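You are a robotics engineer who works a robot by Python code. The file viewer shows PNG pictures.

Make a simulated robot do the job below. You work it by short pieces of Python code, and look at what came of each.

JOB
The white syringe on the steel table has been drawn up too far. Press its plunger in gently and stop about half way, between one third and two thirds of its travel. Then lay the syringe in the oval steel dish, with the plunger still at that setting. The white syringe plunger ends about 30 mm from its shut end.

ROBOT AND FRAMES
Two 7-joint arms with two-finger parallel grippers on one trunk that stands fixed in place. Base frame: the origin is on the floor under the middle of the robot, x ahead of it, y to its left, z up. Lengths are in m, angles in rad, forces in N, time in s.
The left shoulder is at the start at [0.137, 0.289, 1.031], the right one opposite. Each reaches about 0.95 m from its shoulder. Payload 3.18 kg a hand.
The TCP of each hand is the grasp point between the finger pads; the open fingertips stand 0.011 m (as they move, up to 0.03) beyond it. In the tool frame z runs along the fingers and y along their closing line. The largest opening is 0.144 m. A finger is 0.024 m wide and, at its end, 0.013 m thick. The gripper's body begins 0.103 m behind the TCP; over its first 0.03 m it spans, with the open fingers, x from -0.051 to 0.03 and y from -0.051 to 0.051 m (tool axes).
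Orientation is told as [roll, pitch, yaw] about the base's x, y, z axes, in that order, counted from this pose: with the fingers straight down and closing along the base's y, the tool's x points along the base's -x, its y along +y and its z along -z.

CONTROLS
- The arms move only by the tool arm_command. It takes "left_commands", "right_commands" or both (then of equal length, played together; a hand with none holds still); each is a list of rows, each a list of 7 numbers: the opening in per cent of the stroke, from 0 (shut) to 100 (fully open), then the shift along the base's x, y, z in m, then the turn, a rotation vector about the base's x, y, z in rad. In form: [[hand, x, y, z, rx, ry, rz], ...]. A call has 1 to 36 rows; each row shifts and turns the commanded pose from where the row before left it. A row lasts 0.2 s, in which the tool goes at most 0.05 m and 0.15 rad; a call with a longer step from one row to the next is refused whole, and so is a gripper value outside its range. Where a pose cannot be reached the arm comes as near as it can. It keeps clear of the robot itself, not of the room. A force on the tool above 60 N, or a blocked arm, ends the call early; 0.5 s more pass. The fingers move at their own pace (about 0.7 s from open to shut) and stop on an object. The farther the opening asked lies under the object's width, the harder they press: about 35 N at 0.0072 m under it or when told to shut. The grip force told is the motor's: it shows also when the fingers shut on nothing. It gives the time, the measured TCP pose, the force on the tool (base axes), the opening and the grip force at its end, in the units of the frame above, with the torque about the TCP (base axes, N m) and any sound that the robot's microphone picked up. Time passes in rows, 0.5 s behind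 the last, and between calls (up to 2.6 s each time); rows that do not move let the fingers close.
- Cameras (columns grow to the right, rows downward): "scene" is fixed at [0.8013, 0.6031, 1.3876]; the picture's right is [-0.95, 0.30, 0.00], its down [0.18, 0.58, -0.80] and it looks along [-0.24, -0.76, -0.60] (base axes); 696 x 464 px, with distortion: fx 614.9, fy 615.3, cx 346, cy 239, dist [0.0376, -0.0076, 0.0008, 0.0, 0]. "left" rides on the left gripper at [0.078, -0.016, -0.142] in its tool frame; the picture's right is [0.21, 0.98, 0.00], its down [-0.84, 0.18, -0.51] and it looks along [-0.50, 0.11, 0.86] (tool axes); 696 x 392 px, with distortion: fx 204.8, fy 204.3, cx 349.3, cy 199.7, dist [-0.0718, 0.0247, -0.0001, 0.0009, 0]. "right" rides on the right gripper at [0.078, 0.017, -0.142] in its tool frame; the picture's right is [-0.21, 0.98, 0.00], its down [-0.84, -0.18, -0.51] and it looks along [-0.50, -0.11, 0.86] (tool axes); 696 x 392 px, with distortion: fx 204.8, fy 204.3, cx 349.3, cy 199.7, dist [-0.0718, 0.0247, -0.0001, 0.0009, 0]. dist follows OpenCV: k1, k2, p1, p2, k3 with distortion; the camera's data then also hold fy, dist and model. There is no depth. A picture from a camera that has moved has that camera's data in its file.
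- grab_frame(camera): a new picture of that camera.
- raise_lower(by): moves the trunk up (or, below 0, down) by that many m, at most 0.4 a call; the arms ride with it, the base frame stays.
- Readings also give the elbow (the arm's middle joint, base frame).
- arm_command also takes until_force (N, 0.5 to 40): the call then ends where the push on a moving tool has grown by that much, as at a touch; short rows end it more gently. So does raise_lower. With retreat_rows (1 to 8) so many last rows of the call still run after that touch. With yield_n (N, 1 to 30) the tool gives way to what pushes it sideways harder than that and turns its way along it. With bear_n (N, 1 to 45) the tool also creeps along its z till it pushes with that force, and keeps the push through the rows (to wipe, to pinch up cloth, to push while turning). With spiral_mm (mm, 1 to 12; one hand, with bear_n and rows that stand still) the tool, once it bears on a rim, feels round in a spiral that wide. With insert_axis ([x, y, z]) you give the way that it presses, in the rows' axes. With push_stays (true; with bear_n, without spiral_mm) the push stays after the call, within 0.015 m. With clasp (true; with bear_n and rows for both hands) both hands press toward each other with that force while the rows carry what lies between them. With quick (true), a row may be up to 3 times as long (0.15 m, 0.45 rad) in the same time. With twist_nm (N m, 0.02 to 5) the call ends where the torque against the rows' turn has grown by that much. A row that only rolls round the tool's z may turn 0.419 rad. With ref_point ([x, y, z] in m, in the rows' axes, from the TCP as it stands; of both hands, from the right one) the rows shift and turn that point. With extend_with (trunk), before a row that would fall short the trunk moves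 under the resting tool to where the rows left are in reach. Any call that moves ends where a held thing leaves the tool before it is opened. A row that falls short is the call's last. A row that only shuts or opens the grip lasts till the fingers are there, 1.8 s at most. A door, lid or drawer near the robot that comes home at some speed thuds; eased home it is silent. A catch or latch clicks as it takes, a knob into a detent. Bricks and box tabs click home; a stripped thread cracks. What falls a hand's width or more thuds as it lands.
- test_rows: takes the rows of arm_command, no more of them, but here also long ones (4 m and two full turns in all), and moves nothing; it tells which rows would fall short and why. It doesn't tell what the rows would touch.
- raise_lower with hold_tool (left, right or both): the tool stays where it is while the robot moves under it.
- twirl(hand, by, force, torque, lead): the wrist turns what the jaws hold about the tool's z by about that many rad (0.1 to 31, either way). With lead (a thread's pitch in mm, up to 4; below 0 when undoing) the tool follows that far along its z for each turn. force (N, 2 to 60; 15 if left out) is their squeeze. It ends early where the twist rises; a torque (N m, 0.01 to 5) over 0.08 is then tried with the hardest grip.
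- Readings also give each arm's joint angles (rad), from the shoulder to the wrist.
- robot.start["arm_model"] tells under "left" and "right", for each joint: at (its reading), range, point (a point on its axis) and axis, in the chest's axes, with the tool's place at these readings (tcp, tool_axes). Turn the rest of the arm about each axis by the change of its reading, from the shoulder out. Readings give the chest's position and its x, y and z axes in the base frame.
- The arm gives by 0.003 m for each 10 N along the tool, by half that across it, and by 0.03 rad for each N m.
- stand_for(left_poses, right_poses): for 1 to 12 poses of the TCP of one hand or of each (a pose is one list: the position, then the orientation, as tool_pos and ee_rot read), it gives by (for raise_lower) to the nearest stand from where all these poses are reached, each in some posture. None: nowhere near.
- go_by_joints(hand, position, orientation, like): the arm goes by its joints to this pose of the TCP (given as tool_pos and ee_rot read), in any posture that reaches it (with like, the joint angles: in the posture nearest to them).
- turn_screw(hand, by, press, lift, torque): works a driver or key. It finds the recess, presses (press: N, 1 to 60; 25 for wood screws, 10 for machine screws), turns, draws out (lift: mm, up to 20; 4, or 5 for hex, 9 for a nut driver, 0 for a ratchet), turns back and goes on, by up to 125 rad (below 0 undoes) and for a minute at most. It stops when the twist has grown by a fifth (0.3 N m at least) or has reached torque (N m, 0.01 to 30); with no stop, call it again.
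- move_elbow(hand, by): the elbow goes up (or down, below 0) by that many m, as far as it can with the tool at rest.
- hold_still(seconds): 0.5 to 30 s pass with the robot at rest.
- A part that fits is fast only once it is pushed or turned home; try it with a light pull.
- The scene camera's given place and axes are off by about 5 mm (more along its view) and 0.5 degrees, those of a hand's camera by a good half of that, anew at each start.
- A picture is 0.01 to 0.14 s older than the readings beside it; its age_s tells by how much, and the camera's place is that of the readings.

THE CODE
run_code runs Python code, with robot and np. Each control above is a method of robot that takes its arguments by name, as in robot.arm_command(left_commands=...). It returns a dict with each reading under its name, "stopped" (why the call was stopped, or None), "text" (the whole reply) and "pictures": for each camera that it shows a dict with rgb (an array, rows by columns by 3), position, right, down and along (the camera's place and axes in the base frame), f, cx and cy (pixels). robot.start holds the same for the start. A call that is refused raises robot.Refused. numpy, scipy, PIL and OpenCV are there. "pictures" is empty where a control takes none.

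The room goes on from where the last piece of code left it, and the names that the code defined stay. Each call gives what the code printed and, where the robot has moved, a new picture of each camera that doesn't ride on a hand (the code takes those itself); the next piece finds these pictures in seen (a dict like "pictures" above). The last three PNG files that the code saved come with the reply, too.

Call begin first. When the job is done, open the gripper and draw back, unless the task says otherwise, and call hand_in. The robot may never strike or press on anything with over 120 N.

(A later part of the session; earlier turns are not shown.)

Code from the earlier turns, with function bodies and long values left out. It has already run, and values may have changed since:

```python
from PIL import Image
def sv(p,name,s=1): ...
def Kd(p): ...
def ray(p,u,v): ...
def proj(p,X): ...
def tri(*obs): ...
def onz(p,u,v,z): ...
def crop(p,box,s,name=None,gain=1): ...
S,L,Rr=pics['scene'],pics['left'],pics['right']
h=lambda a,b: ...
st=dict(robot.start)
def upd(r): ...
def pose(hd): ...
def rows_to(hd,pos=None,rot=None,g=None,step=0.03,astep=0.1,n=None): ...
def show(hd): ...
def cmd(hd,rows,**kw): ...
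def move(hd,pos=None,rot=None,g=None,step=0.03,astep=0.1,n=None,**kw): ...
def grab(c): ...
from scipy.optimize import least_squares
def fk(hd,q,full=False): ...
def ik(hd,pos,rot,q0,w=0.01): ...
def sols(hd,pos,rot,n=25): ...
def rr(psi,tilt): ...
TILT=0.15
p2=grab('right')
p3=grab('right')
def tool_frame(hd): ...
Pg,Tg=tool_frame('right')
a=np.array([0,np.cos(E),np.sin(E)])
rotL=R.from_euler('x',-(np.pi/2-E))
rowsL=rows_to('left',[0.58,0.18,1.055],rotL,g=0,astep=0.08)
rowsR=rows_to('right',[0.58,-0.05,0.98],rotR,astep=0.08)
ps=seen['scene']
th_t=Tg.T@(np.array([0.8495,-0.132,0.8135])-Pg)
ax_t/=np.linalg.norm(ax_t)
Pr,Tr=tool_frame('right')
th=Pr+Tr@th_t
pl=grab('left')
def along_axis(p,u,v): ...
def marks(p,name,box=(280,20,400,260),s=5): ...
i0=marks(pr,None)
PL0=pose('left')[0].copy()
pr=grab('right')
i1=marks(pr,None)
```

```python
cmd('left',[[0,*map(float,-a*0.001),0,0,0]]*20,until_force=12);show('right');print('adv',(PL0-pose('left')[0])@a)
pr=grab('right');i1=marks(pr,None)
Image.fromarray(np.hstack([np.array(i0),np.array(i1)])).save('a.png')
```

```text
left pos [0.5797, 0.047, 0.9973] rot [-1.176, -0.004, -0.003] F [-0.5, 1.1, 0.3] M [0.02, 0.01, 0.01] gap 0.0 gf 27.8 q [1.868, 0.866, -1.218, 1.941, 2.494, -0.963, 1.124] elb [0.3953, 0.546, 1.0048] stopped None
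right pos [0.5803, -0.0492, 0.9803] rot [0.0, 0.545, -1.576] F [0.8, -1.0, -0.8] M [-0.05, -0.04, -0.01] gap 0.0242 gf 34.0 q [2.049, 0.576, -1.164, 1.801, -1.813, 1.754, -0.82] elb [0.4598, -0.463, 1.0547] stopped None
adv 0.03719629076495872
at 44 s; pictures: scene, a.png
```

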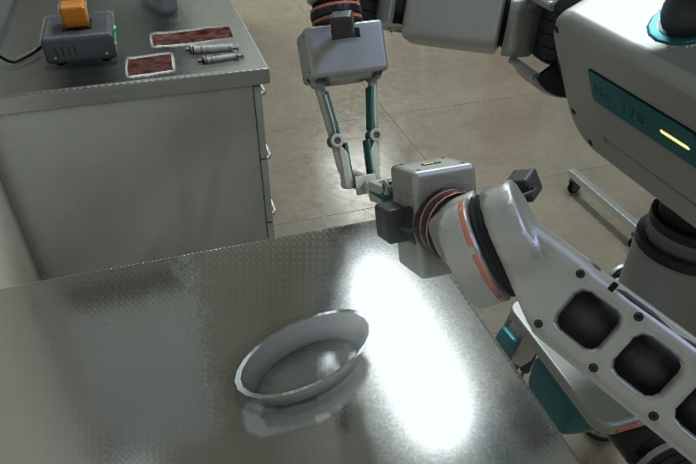

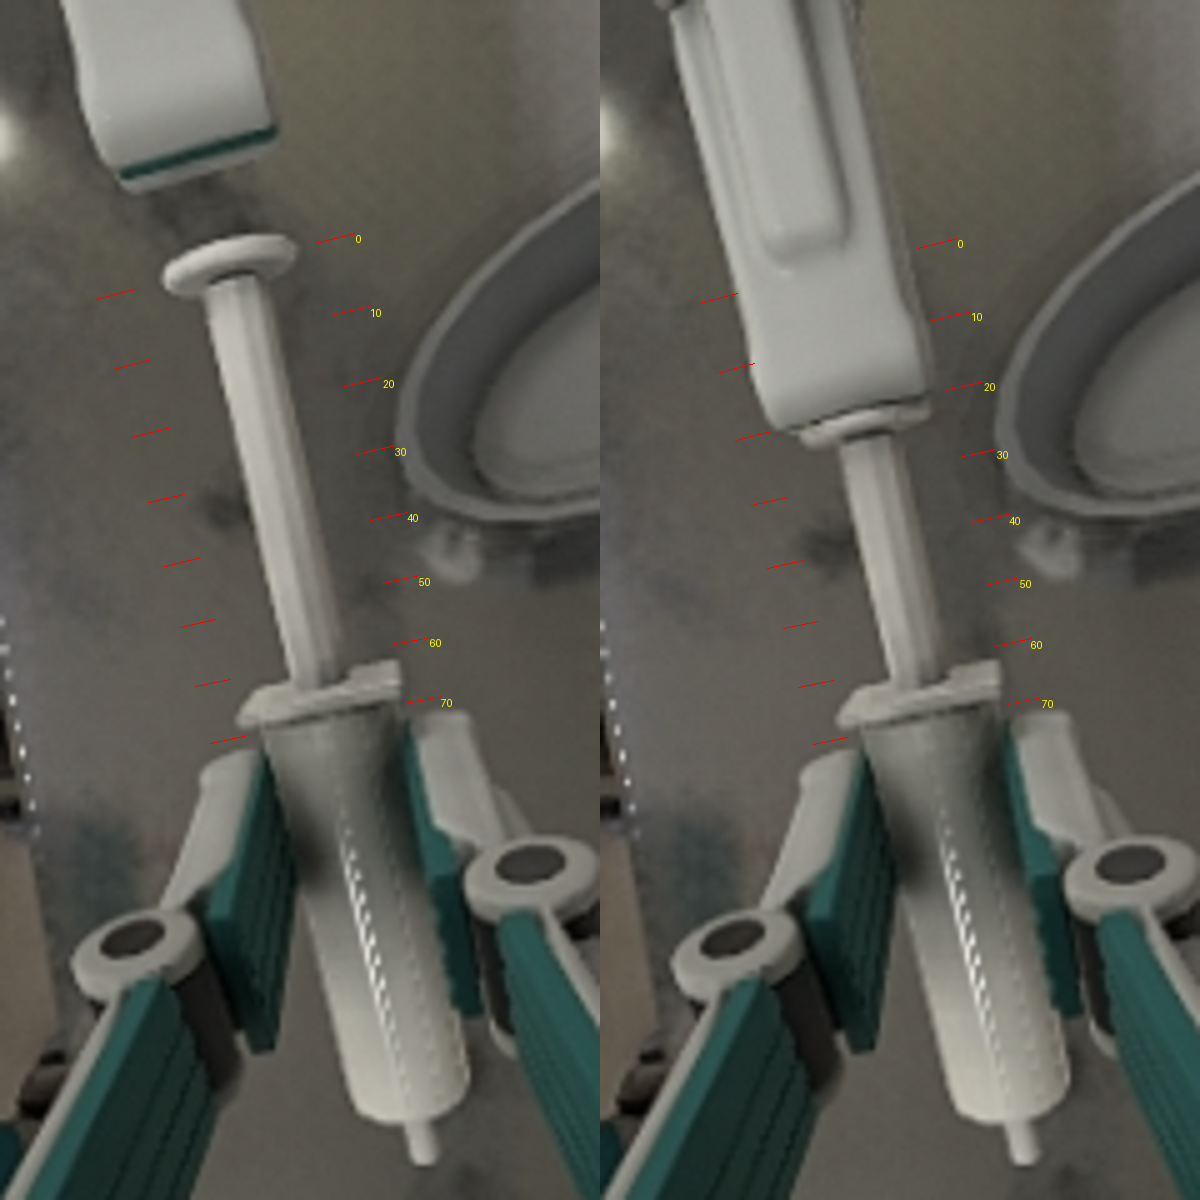

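```python
cmd('left',[[0,*map(float,-a*0.001),0,0,0]]*7,until_force=12);show('right');print('adv',(PL0-pose('left')[0])@a)
cmd('left',[[0,*map(float,a*0.003),0,0,0]]*3+[[0,*map(float,a*0.01),0,0,0]]*5)
upd(robot.hold_still(seconds=2))
pr=grab('right');i1=marks(pr,None)
Image.fromarray(np.hstack([np.array(i0),np.array(i1)])).save('a.png')
crop(pr,(345,25,485,140),8,'b.png')
pl=grab('left');crop(pl,(390,130,500,290),6,'c.png')
```

```text
left pos [0.58, 0.0414, 0.9941] rot [-1.176, -0.004, -0.001] F [0.2, 0.8, 0.4] M [-0.03, 0.01, 0.04] gap 0.0 gf 27.9 q [1.866, 0.855, -1.223, 1.946, 2.473, -0.948, 1.133] elb [0.3954, 0.5449, 1.0058] stopped None
right pos [0.5798, -0.0494, 0.9792] rot [0.0, 0.545, -1.575] F [-1.4, -0.8, -1.1] M [-0.02, 0.01, 0.05] gap 0.0242 gf 34.0 q [2.049, 0.576, -1.164, 1.801, -1.813, 1.754, -0.822] elb [0.4598, -0.463, 1.0547] stopped None
adv 0.04360037102676255
left pos [0.579, 0.0958, 1.0173] rot [-1.176, -0.004, -0.003] F [0.0, -0.2, -0.1] M [0.03, -0.01, -0.02] gap 0.0 gf 27.5 q [1.878, 0.963, -1.182, 1.925, 2.634, -1.072, 1.084] elb [0.3685, 0.5693, 1.0142] stopped None
at 50 s; pictures: scene, a.png, b.png, c.png
```

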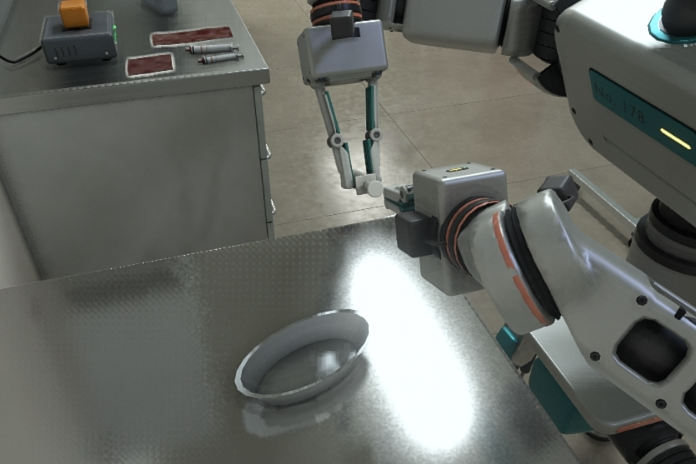

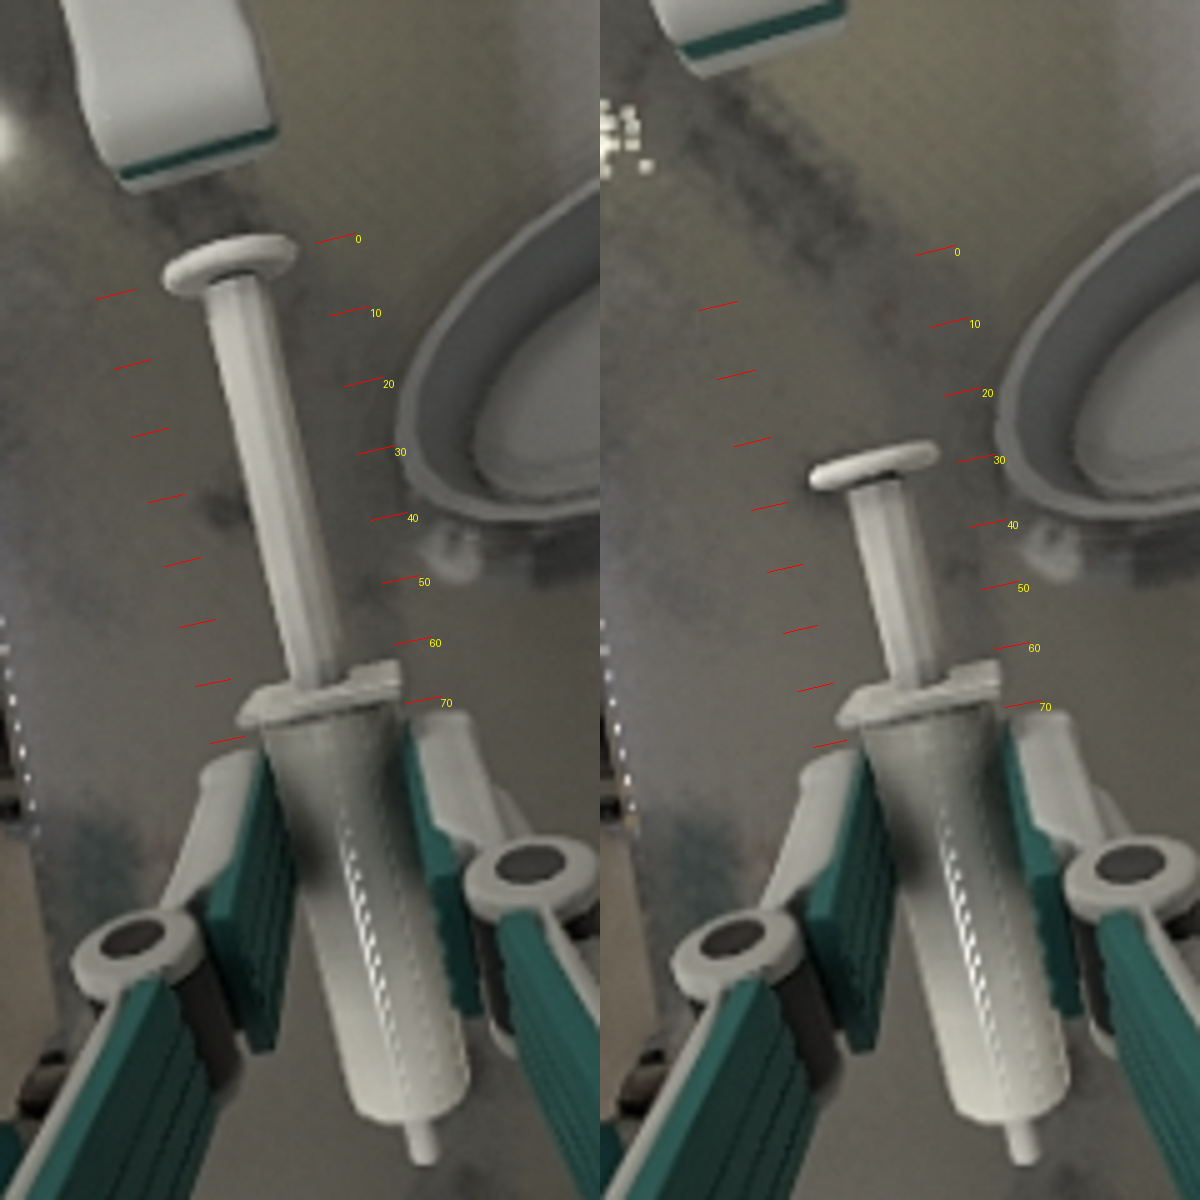

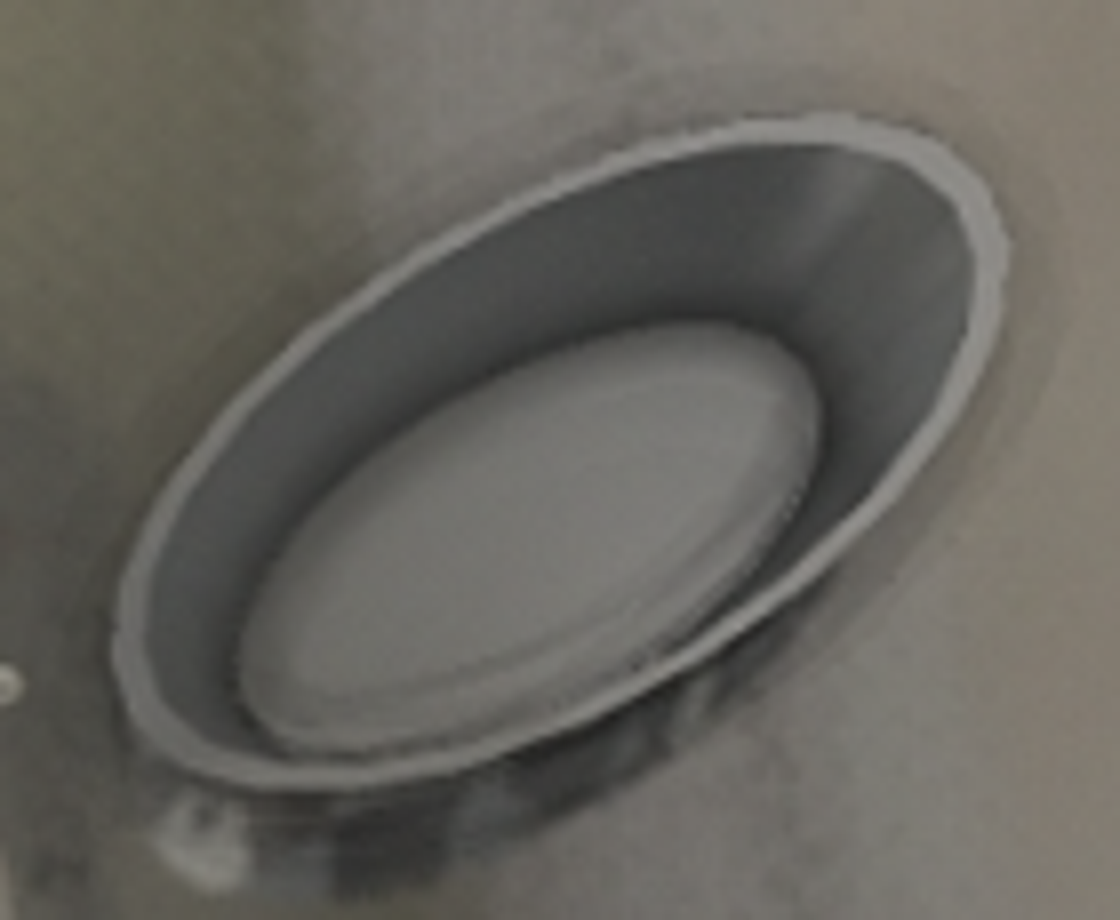

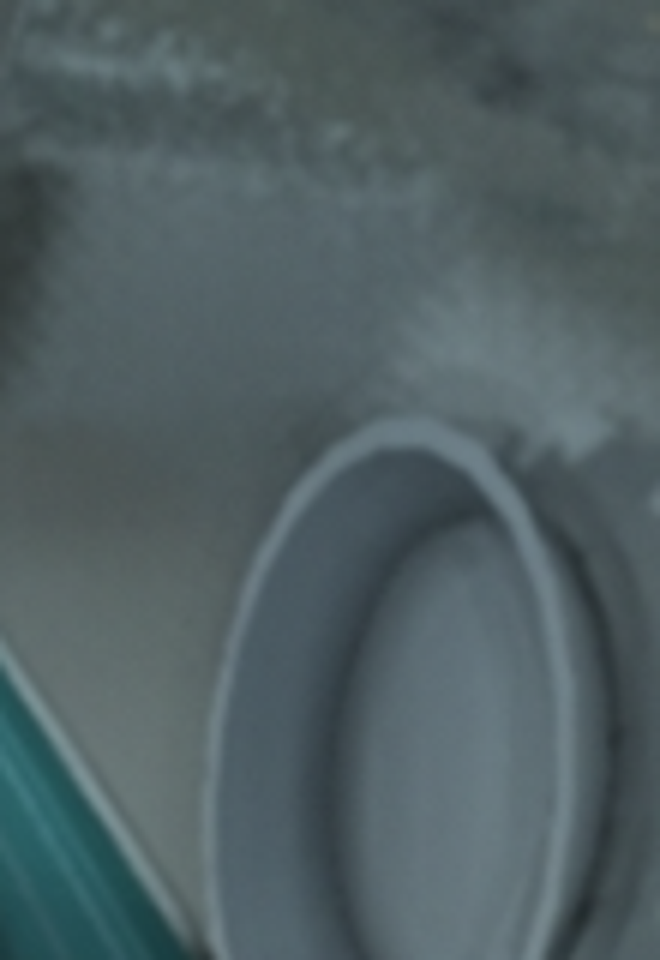

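```python
def cp(pts,box,s): return [(box[0]+(x+.5)/s-.5,box[1]+(y+.5)/s-.5) for x,y in pts]
rim_r=cp([(125,640),(150,548),(215,445),(320,332),(450,242),(600,168),(740,133),(840,128),(930,160),(985,230),(985,310),(950,400),(880,500),(790,590),(660,685),(500,750),(350,778),(250,775),(165,735)],(345,25),8)
flo_r=cp([(238,660),(255,580),(320,485),(420,405),(540,345),(660,320),(760,330),(815,380),(820,450),(790,520),(735,590),(640,665),(290,745)],(345,25),8)
rim_s=[h(*x) for x in [(476,762),(490,723),(530,684),(580,653),(640,628),(690,622),(730,632),(745,660),(733,697),(690,742),(640,772),(580,793),(530,798),(492,788)]]
rim_3=[h(*x) for x in [(178,428),(197,412),(240,418),(300,448),(360,497),(395,545),(406,585),(390,601),(340,588),(270,547),(215,500),(185,460)]]
rim_2=[h(*x) for x in [(474,375),(485,345),(510,338),(560,358),(610,400),(650,455),(664,510),(655,538),(630,544),(580,527),(530,485)]]
def eres(par,P):
    cx,cy,A,B,an=par
    d=P[:,:2]-[cx,cy];u=d@[np.cos(an),np.sin(an)];v=d@[-np.sin(an),np.cos(an)]
    f=np.sqrt((u/A)**2+(v/B)**2);g=np.sqrt((u/A**2)**2+(v/B**2)**2)/f
    return (f-1)/g
def f(x): return eres(x[:5],np.array([onz(p,*uv,x[5]) for p,l in [(pr,rim_r),(S,rim_s),(p3,rim_3),(p2,rim_2)] for uv in l]))
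s=least_squares(f,[0.69,0.107,0.09,0.05,0.27,0.84]);print(s.x,np.std(s.fun));rim=s.x
for p,l in [(pr,rim_r),(S,rim_s),(p3,rim_3),(p2,rim_2)]:
    print(least_squares(lambda x:eres(x,np.array([onz(p,*uv,rim[5]) for uv in l])),rim[:5]).x)
for z in (0.802,0.805):
    print('floor',least_squares(lambda x:eres(x,np.array([onz(pr,*uv,z) for uv in flo_r])),rim[:5]).x)
print('tip',along_axis(pr,*cp([(424,1160)],(280,20),5)[0]),'thumb',along_axis(pr,*cp([(274,465)],(280,20),5)[0]))
```

```text
[0.6932 0.1071 0.0905 0.0483 0.37   0.8349] 0.0017711818744455907
[0.6928 0.1082 0.0895 0.0469 0.3708]
[0.6921 0.1059 0.0921 0.0503 0.3748]
[0.6936 0.1065 0.0903 0.0499 0.366 ]
[0.6947 0.1067 0.0904 0.046  0.3567]
floor [0.694  0.1098 0.0668 0.0362 0.3517]
floor [0.6931 0.1084 0.0662 0.0359 0.3517]
tip -0.16205222219568924 thumb -0.027612574788319903
at 50 s; pictures: none, as the robot has not moved
```

```python
cmd('left',[[0,*map(float,a*0.025),0,0,0]]*3)
rl=rows_to('left',[0.54,0.31,1.04],[-0.35,0,0],astep=0.08)
t=robot.test_rows(left_commands=rl)['text'];print(t)
if 'every row' in t: cmd('left',rl)
PSI=0.365-0.01
rowsR=rows_to('right',[0.693,0.1075,0.93],rr(PSI,TILT+0.006),astep=0.07)
print(len(rowsR),robot.test_rows(right_commands=rowsR+[[9,0,0,-0.1,0,0,0]])['text'])
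```

```text
left pos [0.5794, 0.1649, 1.0447] rot [-1.177, -0.004, -0.001] F [0.7, -1.5, 0.1] M [0.02, -0.01, -0.01] gap 0.0 gf 27.9 q [1.885, 1.077, -1.108, 1.861, 2.812, -1.267, 1.065] elb [0.3348, 0.5936, 1.0255] stopped None
left hand would fall short: row 8, 9, 10, 11 (row 8: joint 5 at its end (1 is at the shoulder); short by 0.003 m and 0.017 rad; another posture of the arm reaches the last pose; with extend_with the robot looks for a place from which the rows are in reach)
19 every row is in reach
at 51 s; pictures: scene
```

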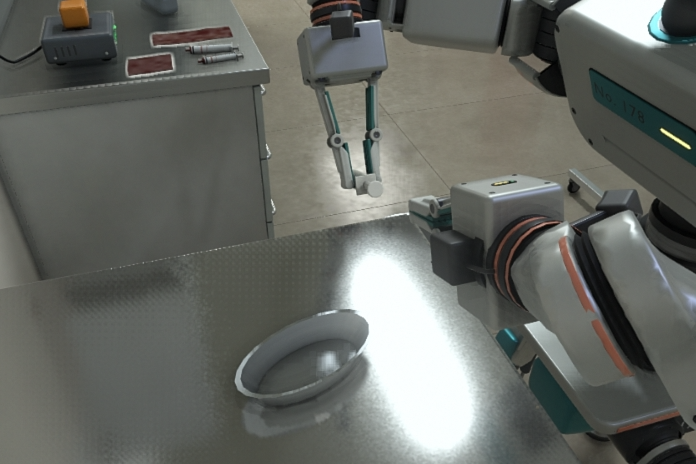

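```python
for pos,rot in [([0.55,0.28,1.03],[-0.3,0,0]),([0.56,0.29,1.0],[-0.4,0,0.3]),([0.56,0.30,1.03],[-0.4,0,0.5]),([0.58,0.30,1.03],[-0.5,0,0.5]),([0.58,0.31,1.03],[-0.3,-0.3,0.3])]:
    print(pos,rot,robot.test_rows(left_commands=rows_to('left',pos,rot,astep=0.08))['text'])
```

```text
[0.55, 0.28, 1.03] [-0.3, 0, 0] every row is in reach
[0.56, 0.29, 1.0] [-0.4, 0, 0.3] every row is in reach
[0.56, 0.3, 1.03] [-0.4, 0, 0.5] every row is in reach
[0.58, 0.3, 1.03] [-0.5, 0, 0.5] every row is in reach
[0.58, 0.31, 1.03] [-0.3, -0.3, 0.3] every row is in reach
at 51 s; pictures: scene
```

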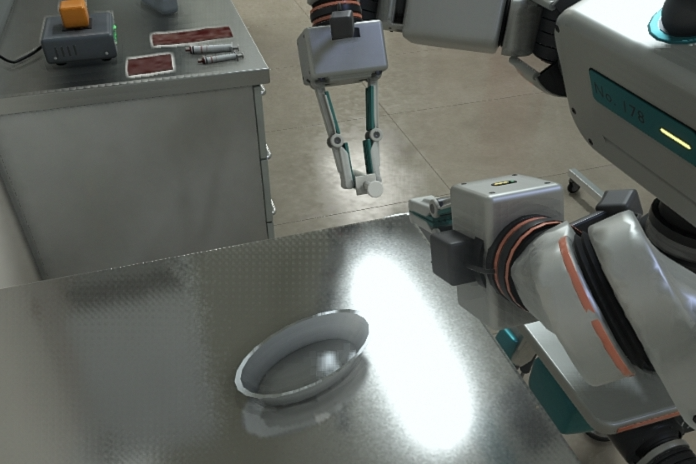

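```python
move('left',[0.56,0.30,1.03],[-0.4,0,0.5],astep=0.08)
cmd('right',rowsR)
move('right',[0.693,0.1075,0.885],rr(PSI,TILT+0.006),n=6)
pr=grab('right');pl=grab('left');sv(pr,'a.png',2);sv(pl,'b.png',2)
```

```text
left pos [0.559, 0.2994, 1.033] rot [-0.395, -0.003, 0.5] F [0.7, -0.3, -0.1] M [0.04, 0.01, -0.04] gap 0.0 gf 27.0 q [2.412, 1.119, -1.407, 1.922, 2.662, -1.965, 2.061] elb [0.3051, 0.6017, 1.1111] stopped None
right pos [0.6896, 0.1065, 0.9301] rot [0.005, 0.163, -2.788] F [0.2, -0.9, -1.2] M [-0.02, 0.0, 0.03] gap 0.0242 gf 34.4 q [2.238, -0.194, -1.496, 0.89, -2.176, 1.984, 0.087] elb [0.4779, -0.189, 1.1165] stopped None
right pos [0.6951, 0.1083, 0.8857] rot [0.001, 0.157, -2.79] F [0.3, 0.8, -0.2] M [0.03, -0.04, -0.01] gap 0.0242 gf 34.8 q [2.161, -0.187, -1.511, 0.915, -2.192, 1.922, 0.133] elb [0.4828, -0.1916, 1.0894] stopped None
at 60 s; pictures: scene, a.png, b.png
```

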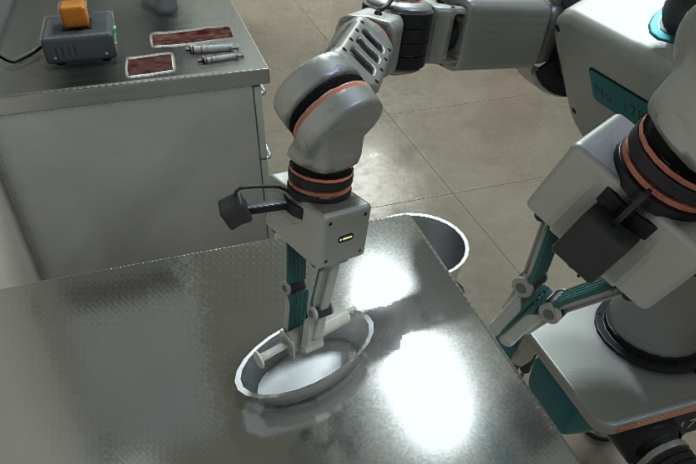

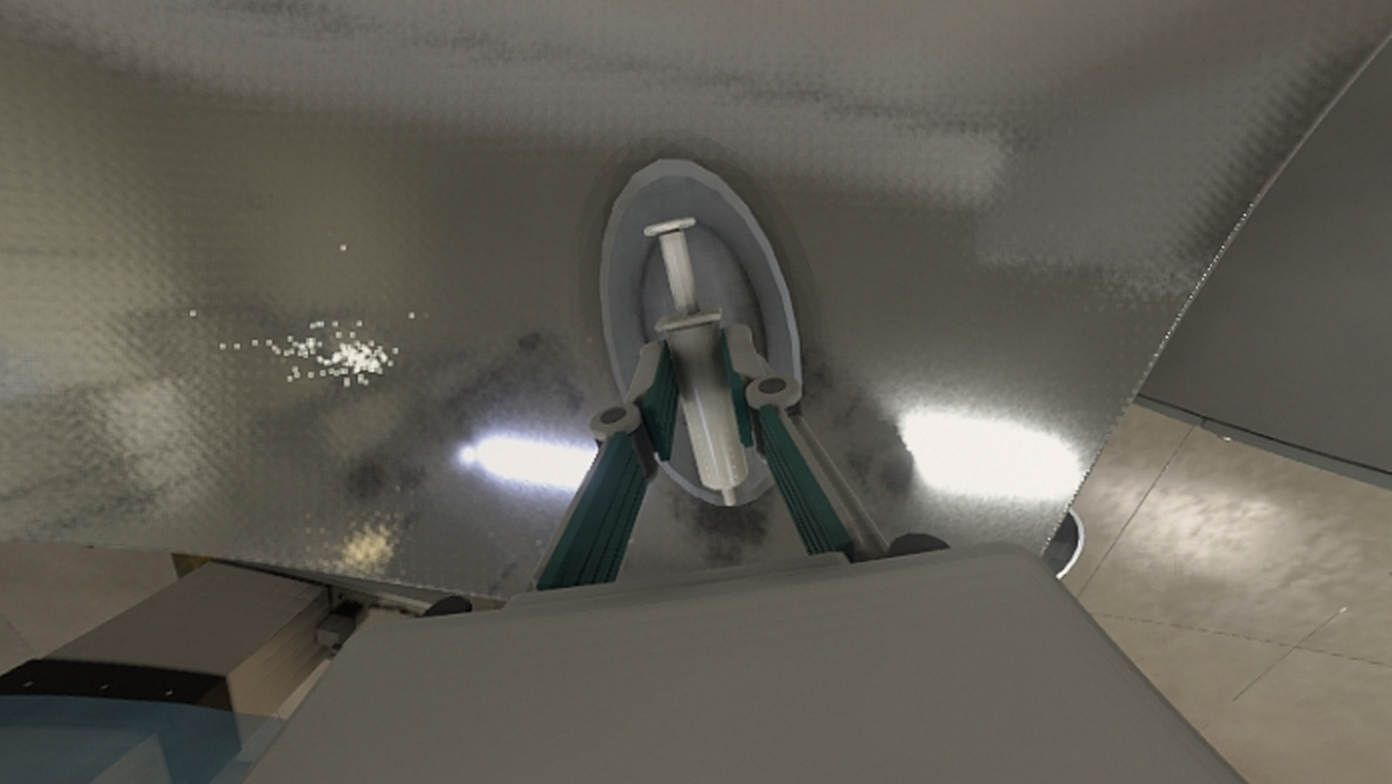

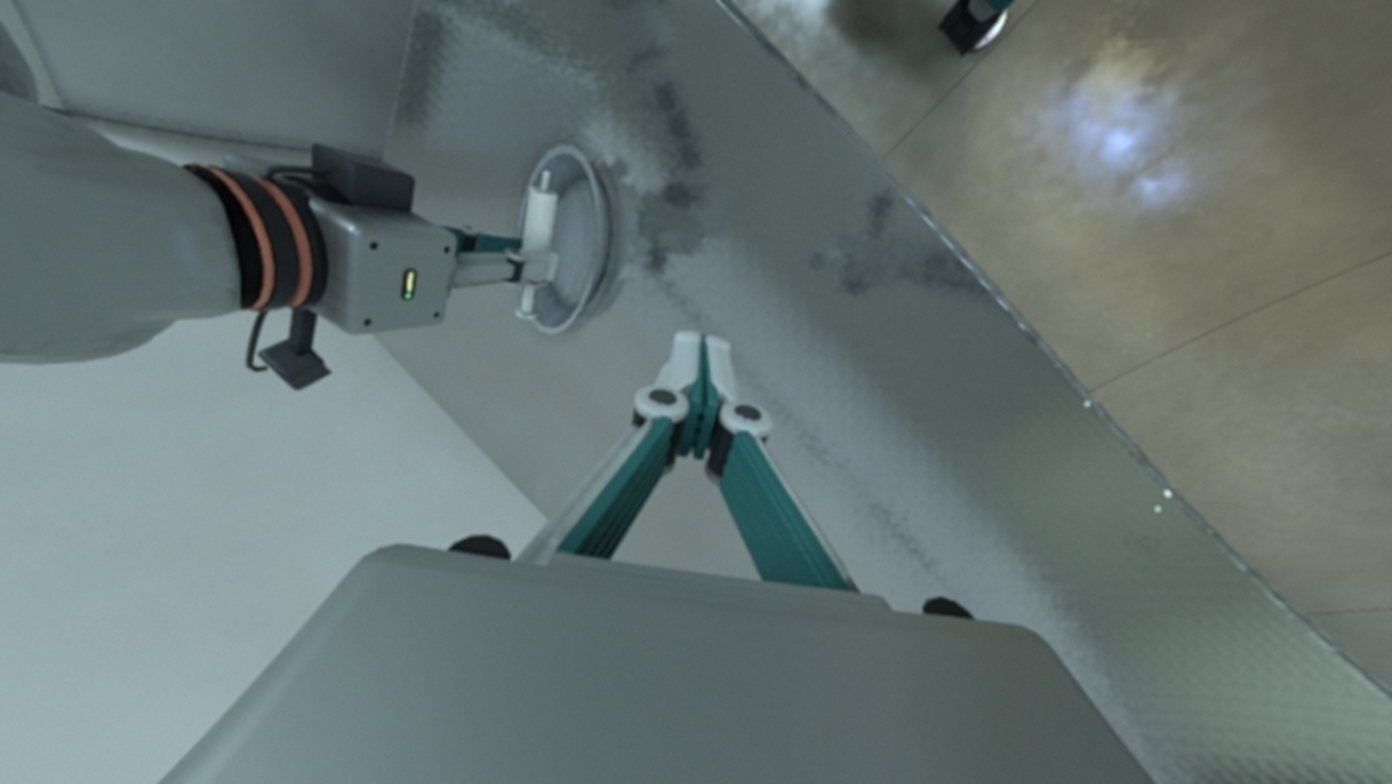

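```python
from PIL import ImageDraw
def ell(cx,cy,A,B,an,z,n=40):
    t=np.linspace(0,2*np.pi,n);u=A*np.cos(t);v=B*np.sin(t)
    return np.c_[cx+u*np.cos(an)-v*np.sin(an),cy+u*np.sin(an)+v*np.cos(an),np.full(n,z)]
def overlay(p,box,s,name):
    im=crop(p,box,s);d=ImageDraw.Draw(im)
    for Pp in (ell(*rim),ell(0.6931,0.1075,0.066,0.036,0.365,0.804)):
        for uv in (proj(p,Pp)+.5-box[:2])*s: d.ellipse([uv[0]-1.5,uv[1]-1.5,uv[0]+1.5,uv[1]+1.5],fill=(255,0,0))
    Pr,Tr=tool_frame('right')
    for k in(-0.029,-0.067,-0.148,-0.162):
        uv=(proj(p,Pr+Tr@(th_t+ax_t*k))[0]+.5-box[:2])*s; d.ellipse([uv[0]-2.5,uv[1]-2.5,uv[0]+2.5,uv[1]+2.5],fill=(0,0,255))
    im.save(name)
overlay(pr,(280,65,420,265),6,'a.png');overlay(pl,(235,60,325,180),8,'b.png');overlay(seen['scene'],(220,290,390,420),7,'c.png')
```

```text
at 60 s; pictures: a.png, b.png, c.png
```

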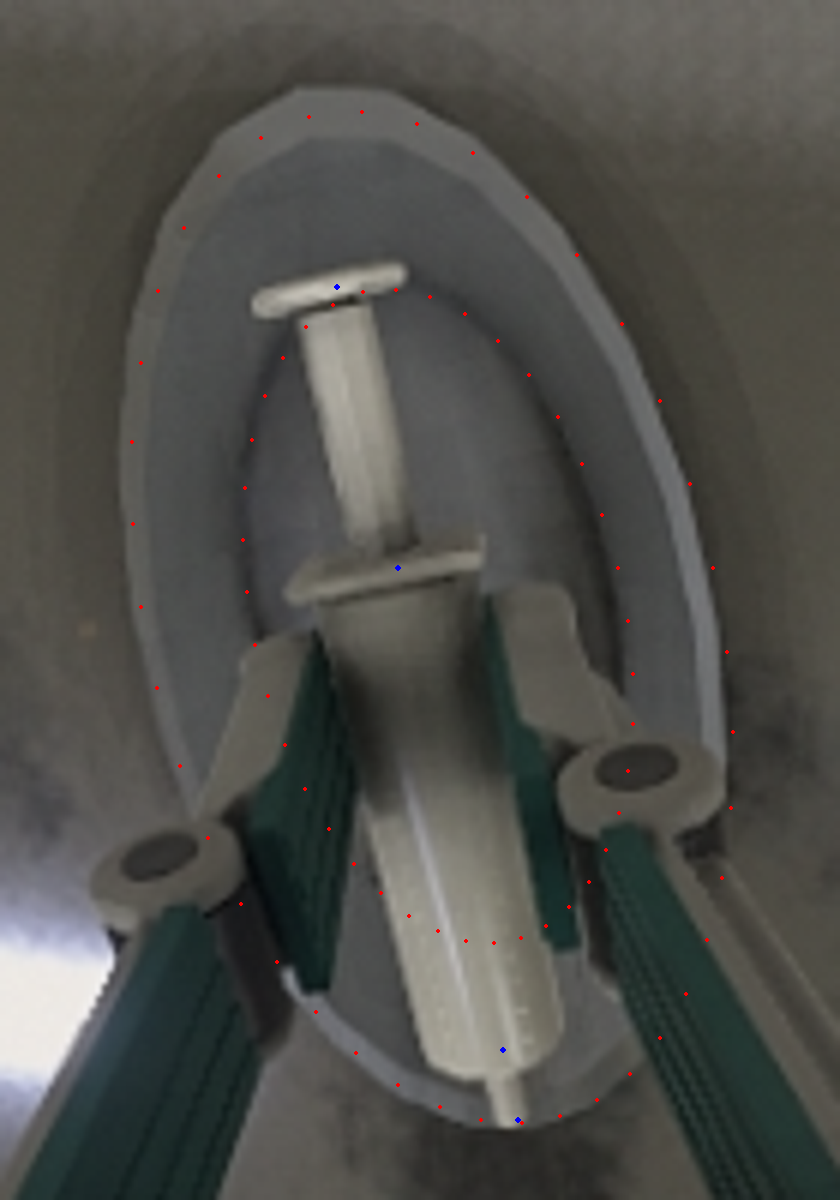

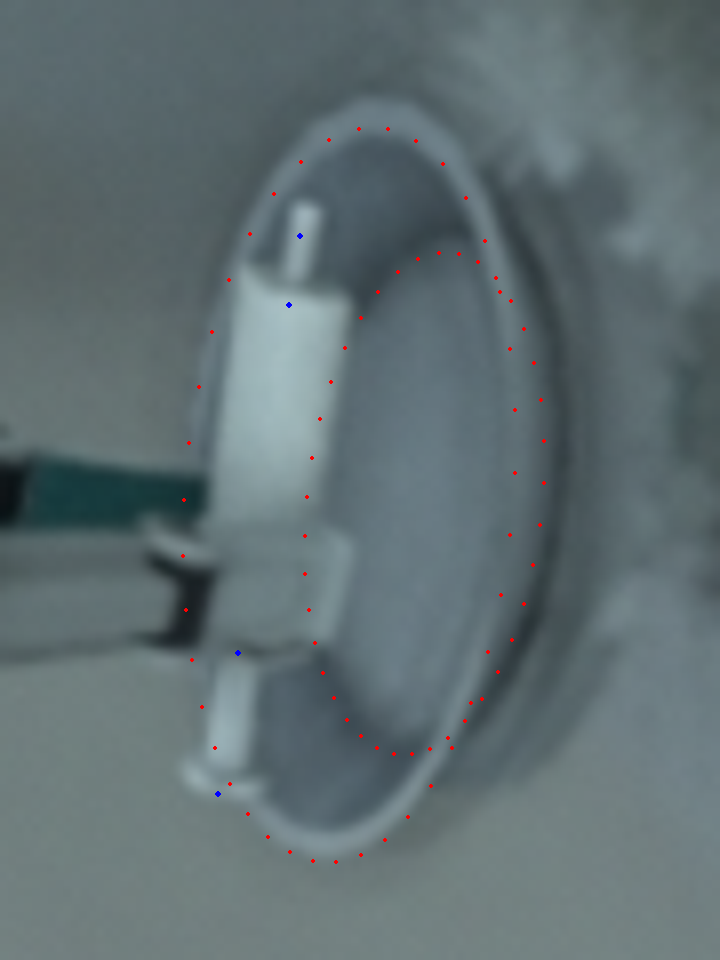

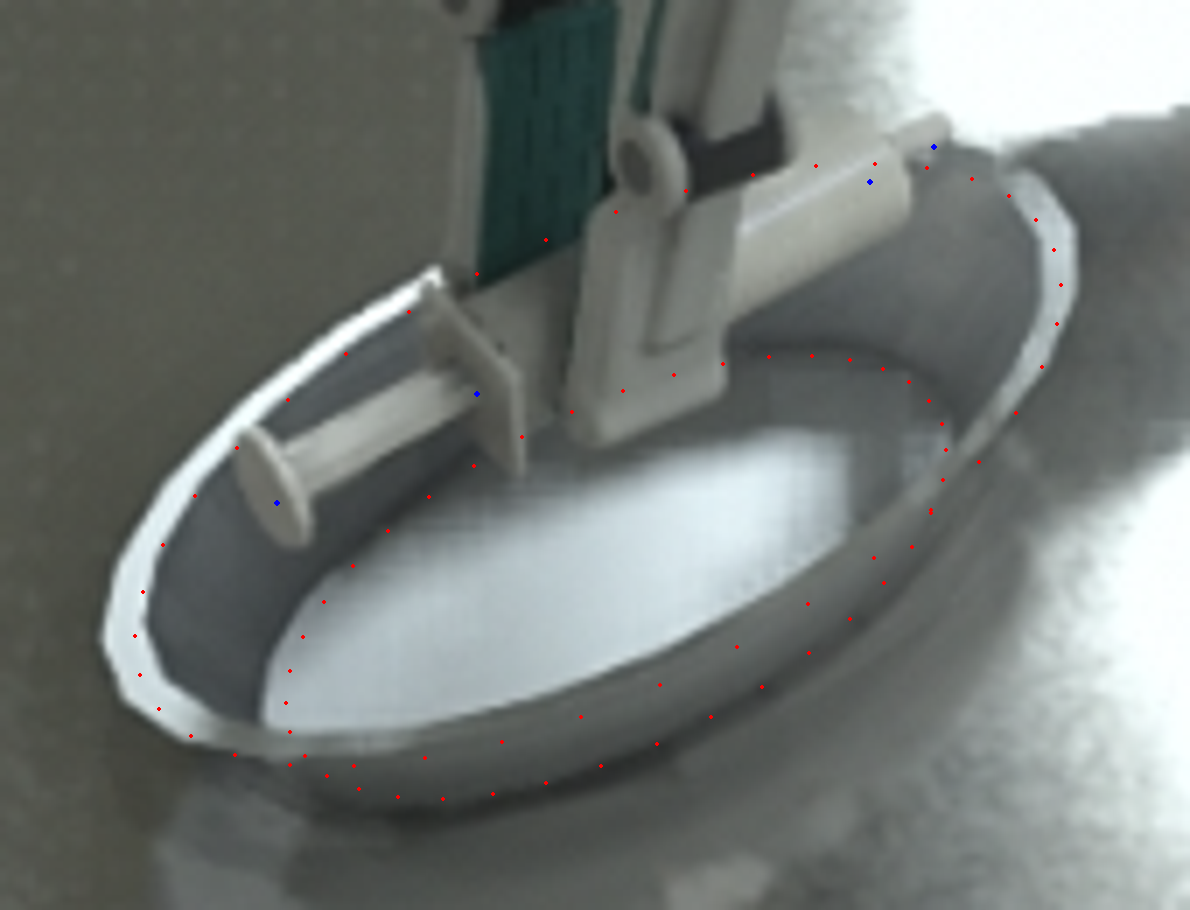

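```python
cmd('right',[[9,-0.0001,-0.00005,-0.0035,0,0,0]]*11,until_force=3)
pr=grab('right');pl=grab('left')
overlay(pr,(270,45,430,275),5,'a.png');overlay(pl,(235,60,325,180),8,'b.png');overlay(grab('scene'),(220,290,390,420),7,'c.png')
```

```text
right pos [0.6938, 0.1077, 0.8473] rot [0.001, 0.154, -2.788] F [0.3, 0.2, -0.2] M [0.0, 0.02, 0.0] gap 0.0242 gf 33.8 q [2.096, -0.171, -1.527, 0.958, -2.211, 1.864, 0.185] elb [0.4872, -0.198, 1.0709] stopped None
at 63 s; pictures: scene, a.png, b.png, c.png
```

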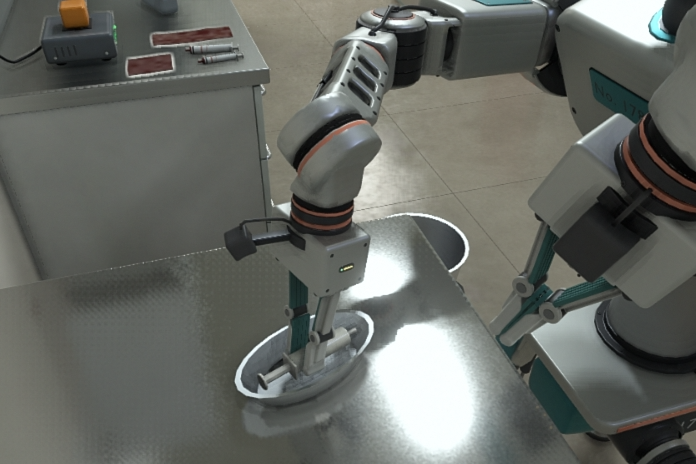

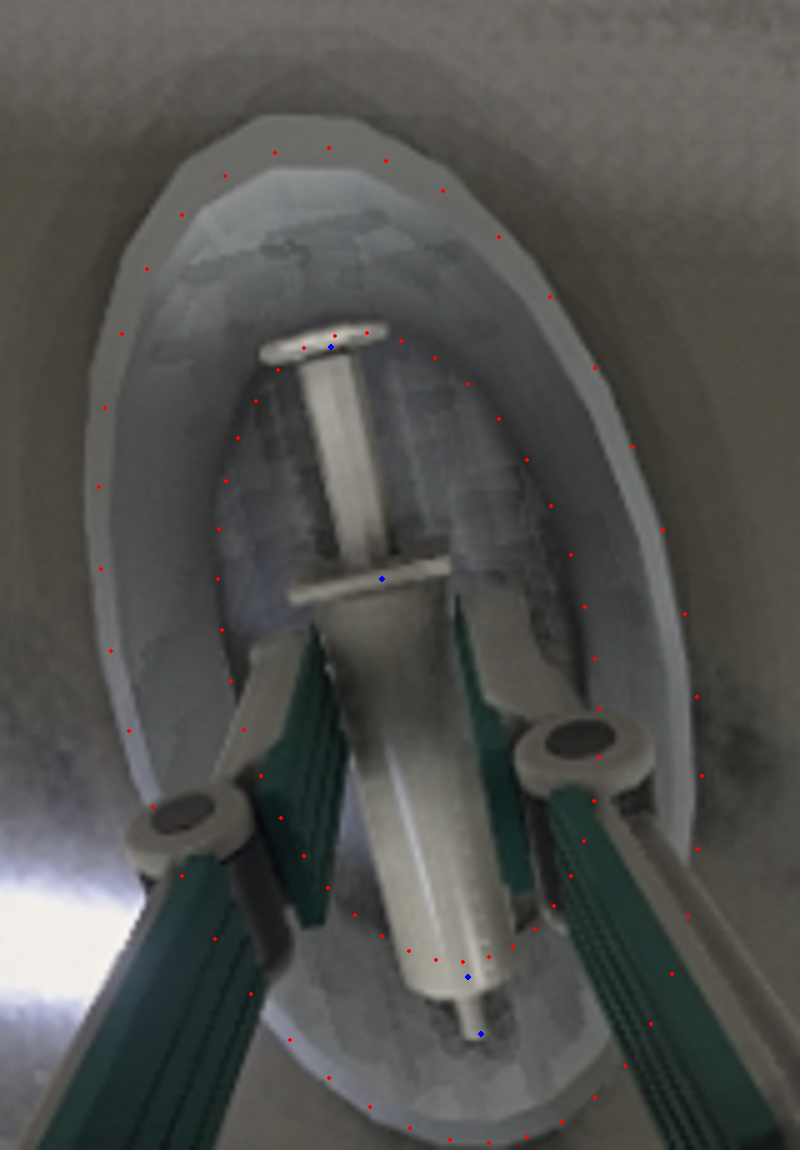

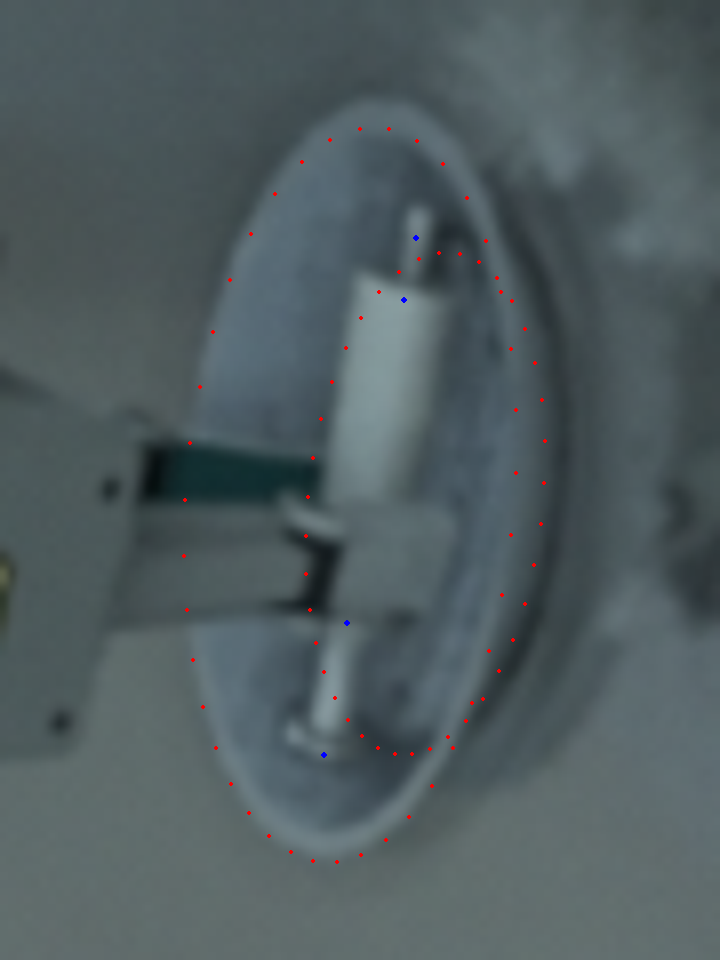

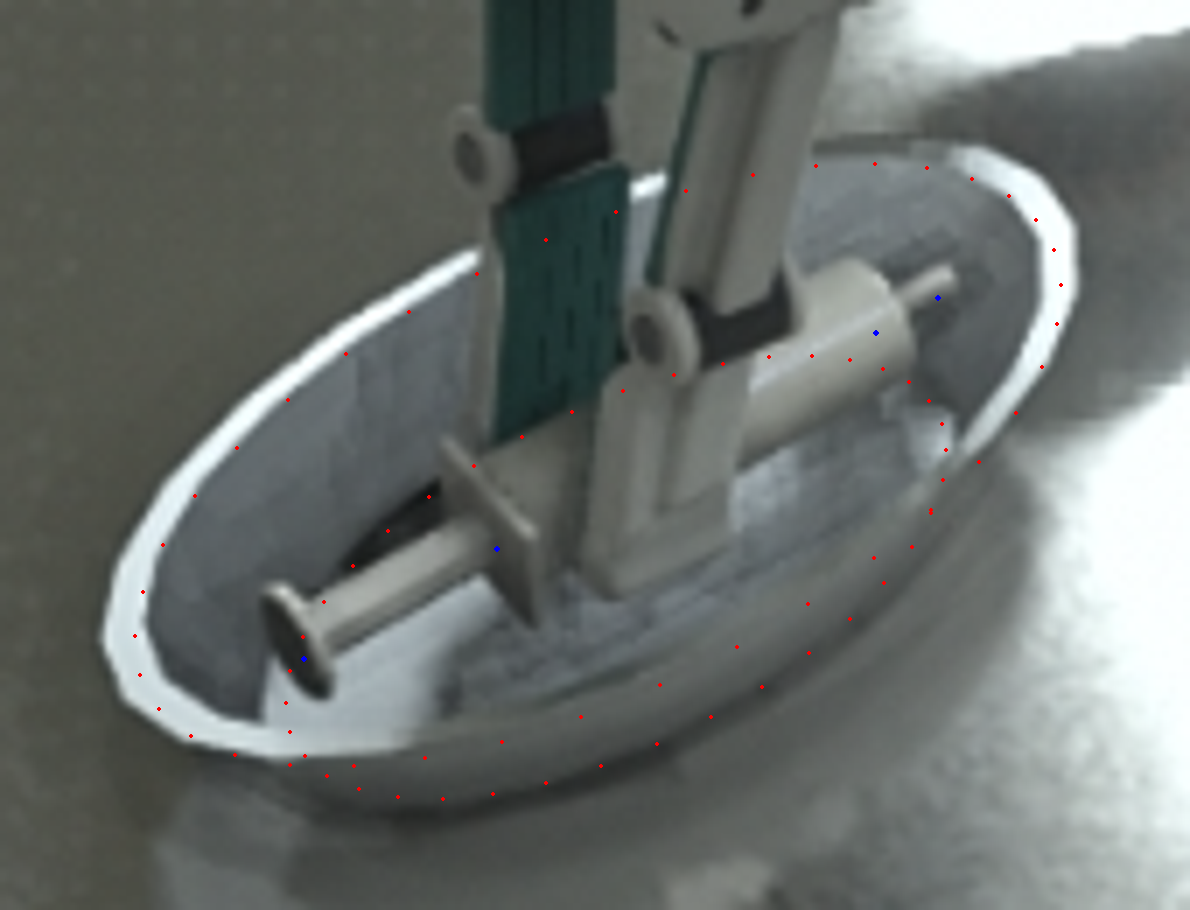

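```python
cmd('right',[[9,0.001,0.0003,0,0,0,0]]*2)
r=cmd('right',[[9,0,0,-0.0007,0,0,0]]*22,until_force=2)
upd(robot.hold_still(seconds=1));show('right')
pr=grab('right');pl=grab('left')
overlay(pr,(270,45,430,275),5,'a.png');overlay(grab('scene'),(220,290,390,420),7,'c.png')
```

```text
right pos [0.6962, 0.1074, 0.8469] rot [-0.001, 0.153, -2.789] F [0.6, -0.1, -0.5] M [0.04, 0.01, 0.0] gap 0.0242 gf 33.8 q [2.096, -0.176, -1.527, 0.942, -2.21, 1.862, 0.176] elb [0.4846, -0.1944, 1.0699] stopped None
right pos [0.6967, 0.1071, 0.8373] rot [-0.001, 0.155, -2.789] F [-0.3, 0.3, 0.6] M [0.02, -0.01, 0.01] gap 0.0242 gf 34.0 q [2.082, -0.171, -1.532, 0.955, -2.215, 1.85, 0.188] elb [0.488, -0.1966, 1.0636] stopped stopped in row 17 (right hand): the force on the tool changed by as much as was asked; the commanded pose now lies on the row's line, as far along as the tool got
right pos [0.6968, 0.1071, 0.8373] rot [-0.001, 0.154, -2.789] F [-0.4, 0.1, 0.2] M [0.02, 0.02, -0.03] gap 0.0242 gf 34.0 q [2.082, -0.171, -1.532, 0.955, -2.215, 1.85, 0.188] elb [0.488, -0.1966, 1.0636] stopped None
at 69 s; pictures: scene, a.png, c.png
```

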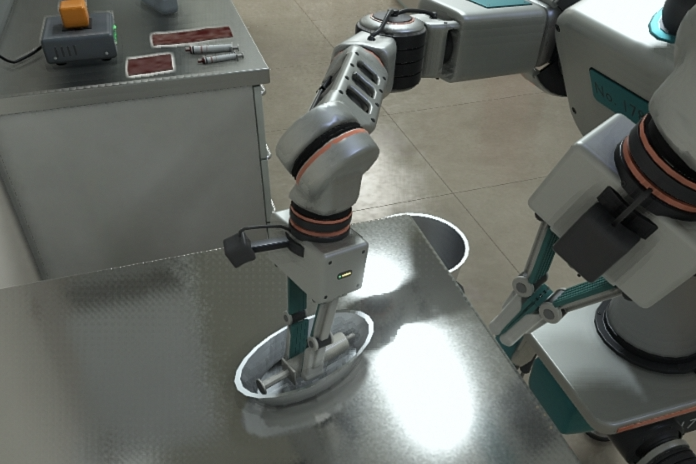

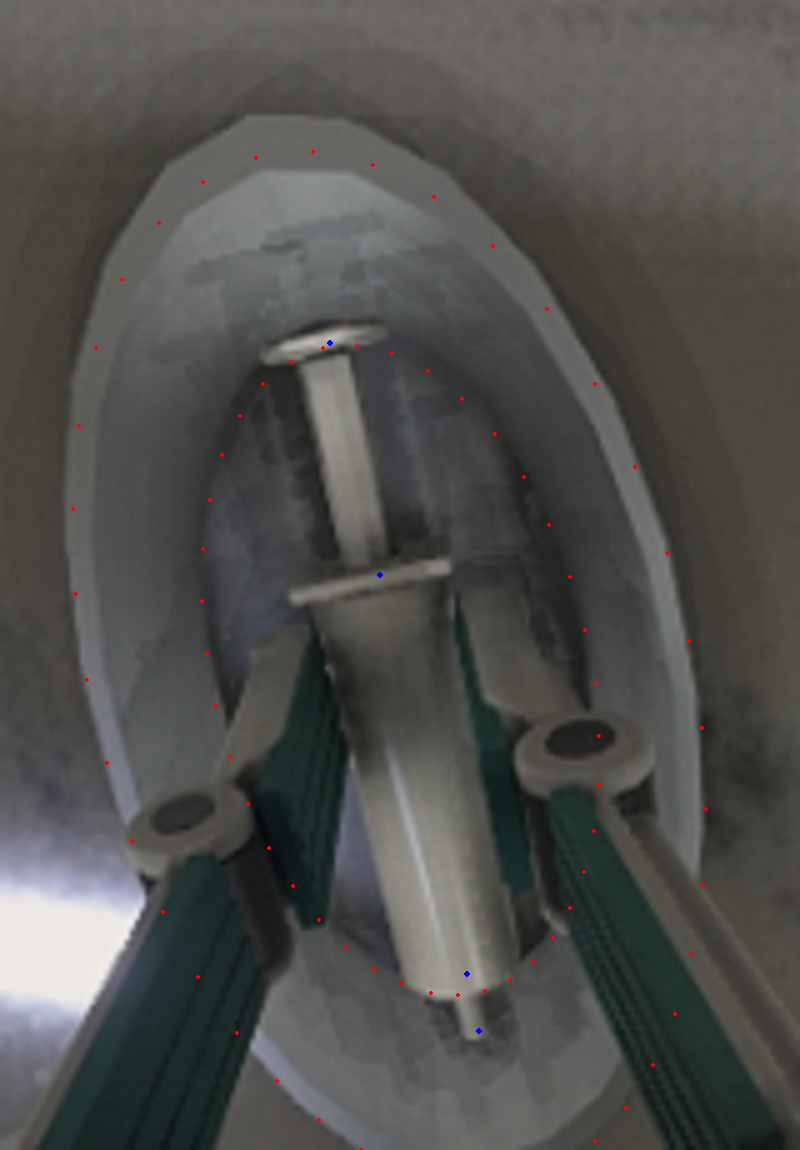

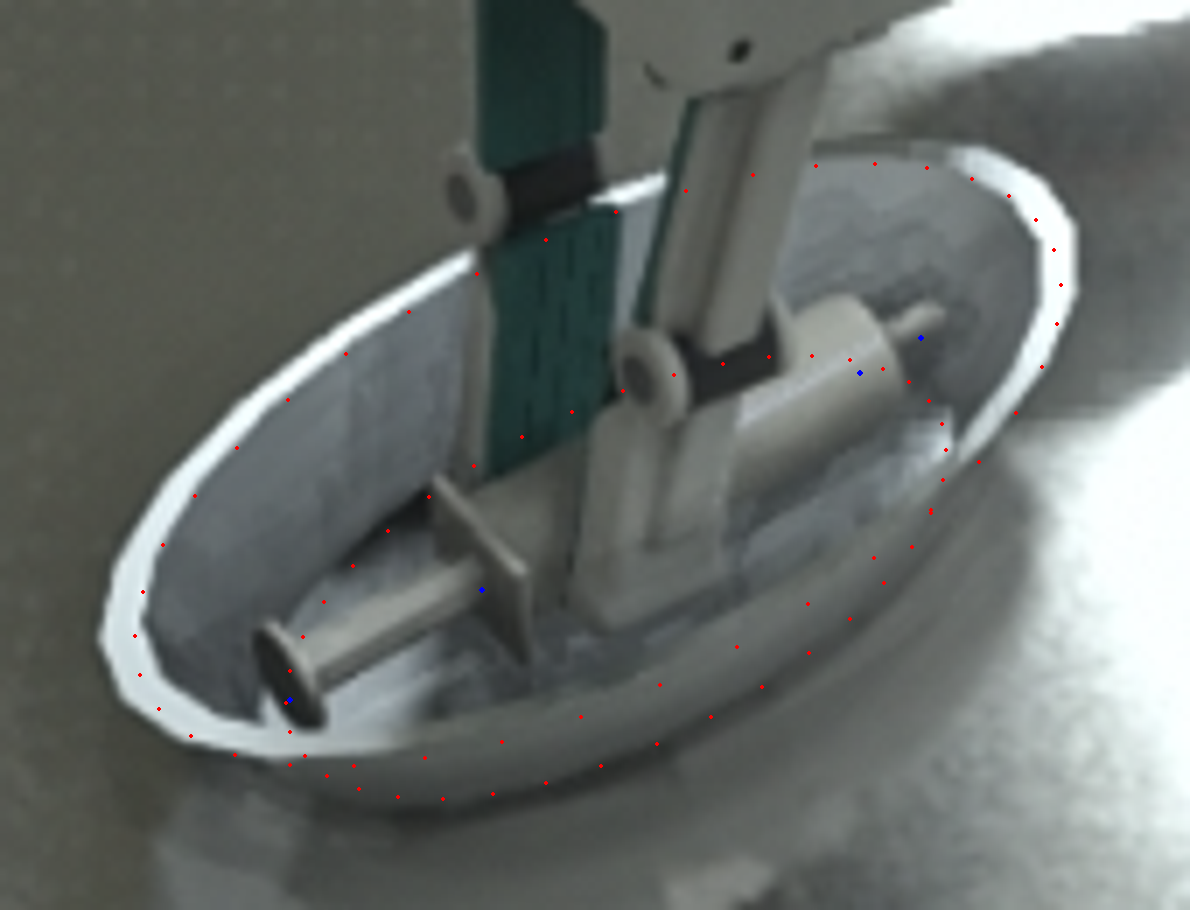

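```python
cmd('right',[[g,0,0,0,0,0,0] for g in (13,16,19,22,22,22)])
crop(grab('right'),(270,45,430,275),5,'a.png')
cmd('right',[[22,0,0,0.003,0,0,0]]*4+[[22,0,0,0.007,0,0,0]]*5,until_force=5)
pr=grab('right');crop(pr,(270,45,430,275),5,'b.png')
```

```text
right pos [0.6968, 0.1072, 0.8374] rot [-0.001, 0.154, -2.789] F [-0.5, 0.5, -0.1] M [0.04, -0.01, -0.01] gap 0.032 gf 0.5 q [2.082, -0.171, -1.532, 0.953, -2.213, 1.85, 0.187] elb [0.488, -0.1966, 1.0636] stopped None
right pos [0.6941, 0.1073, 0.8844] rot [0.0, 0.155, -2.789] F [0.4, -0.4, 0.1] M [0.0, -0.01, -0.01] gap 0.032 gf 0.0 q [2.164, -0.187, -1.522, 0.911, -2.175, 1.909, 0.134] elb [0.4841, -0.1873, 1.0929] stopped None
at 73 s; pictures: scene, a.png, b.png
```

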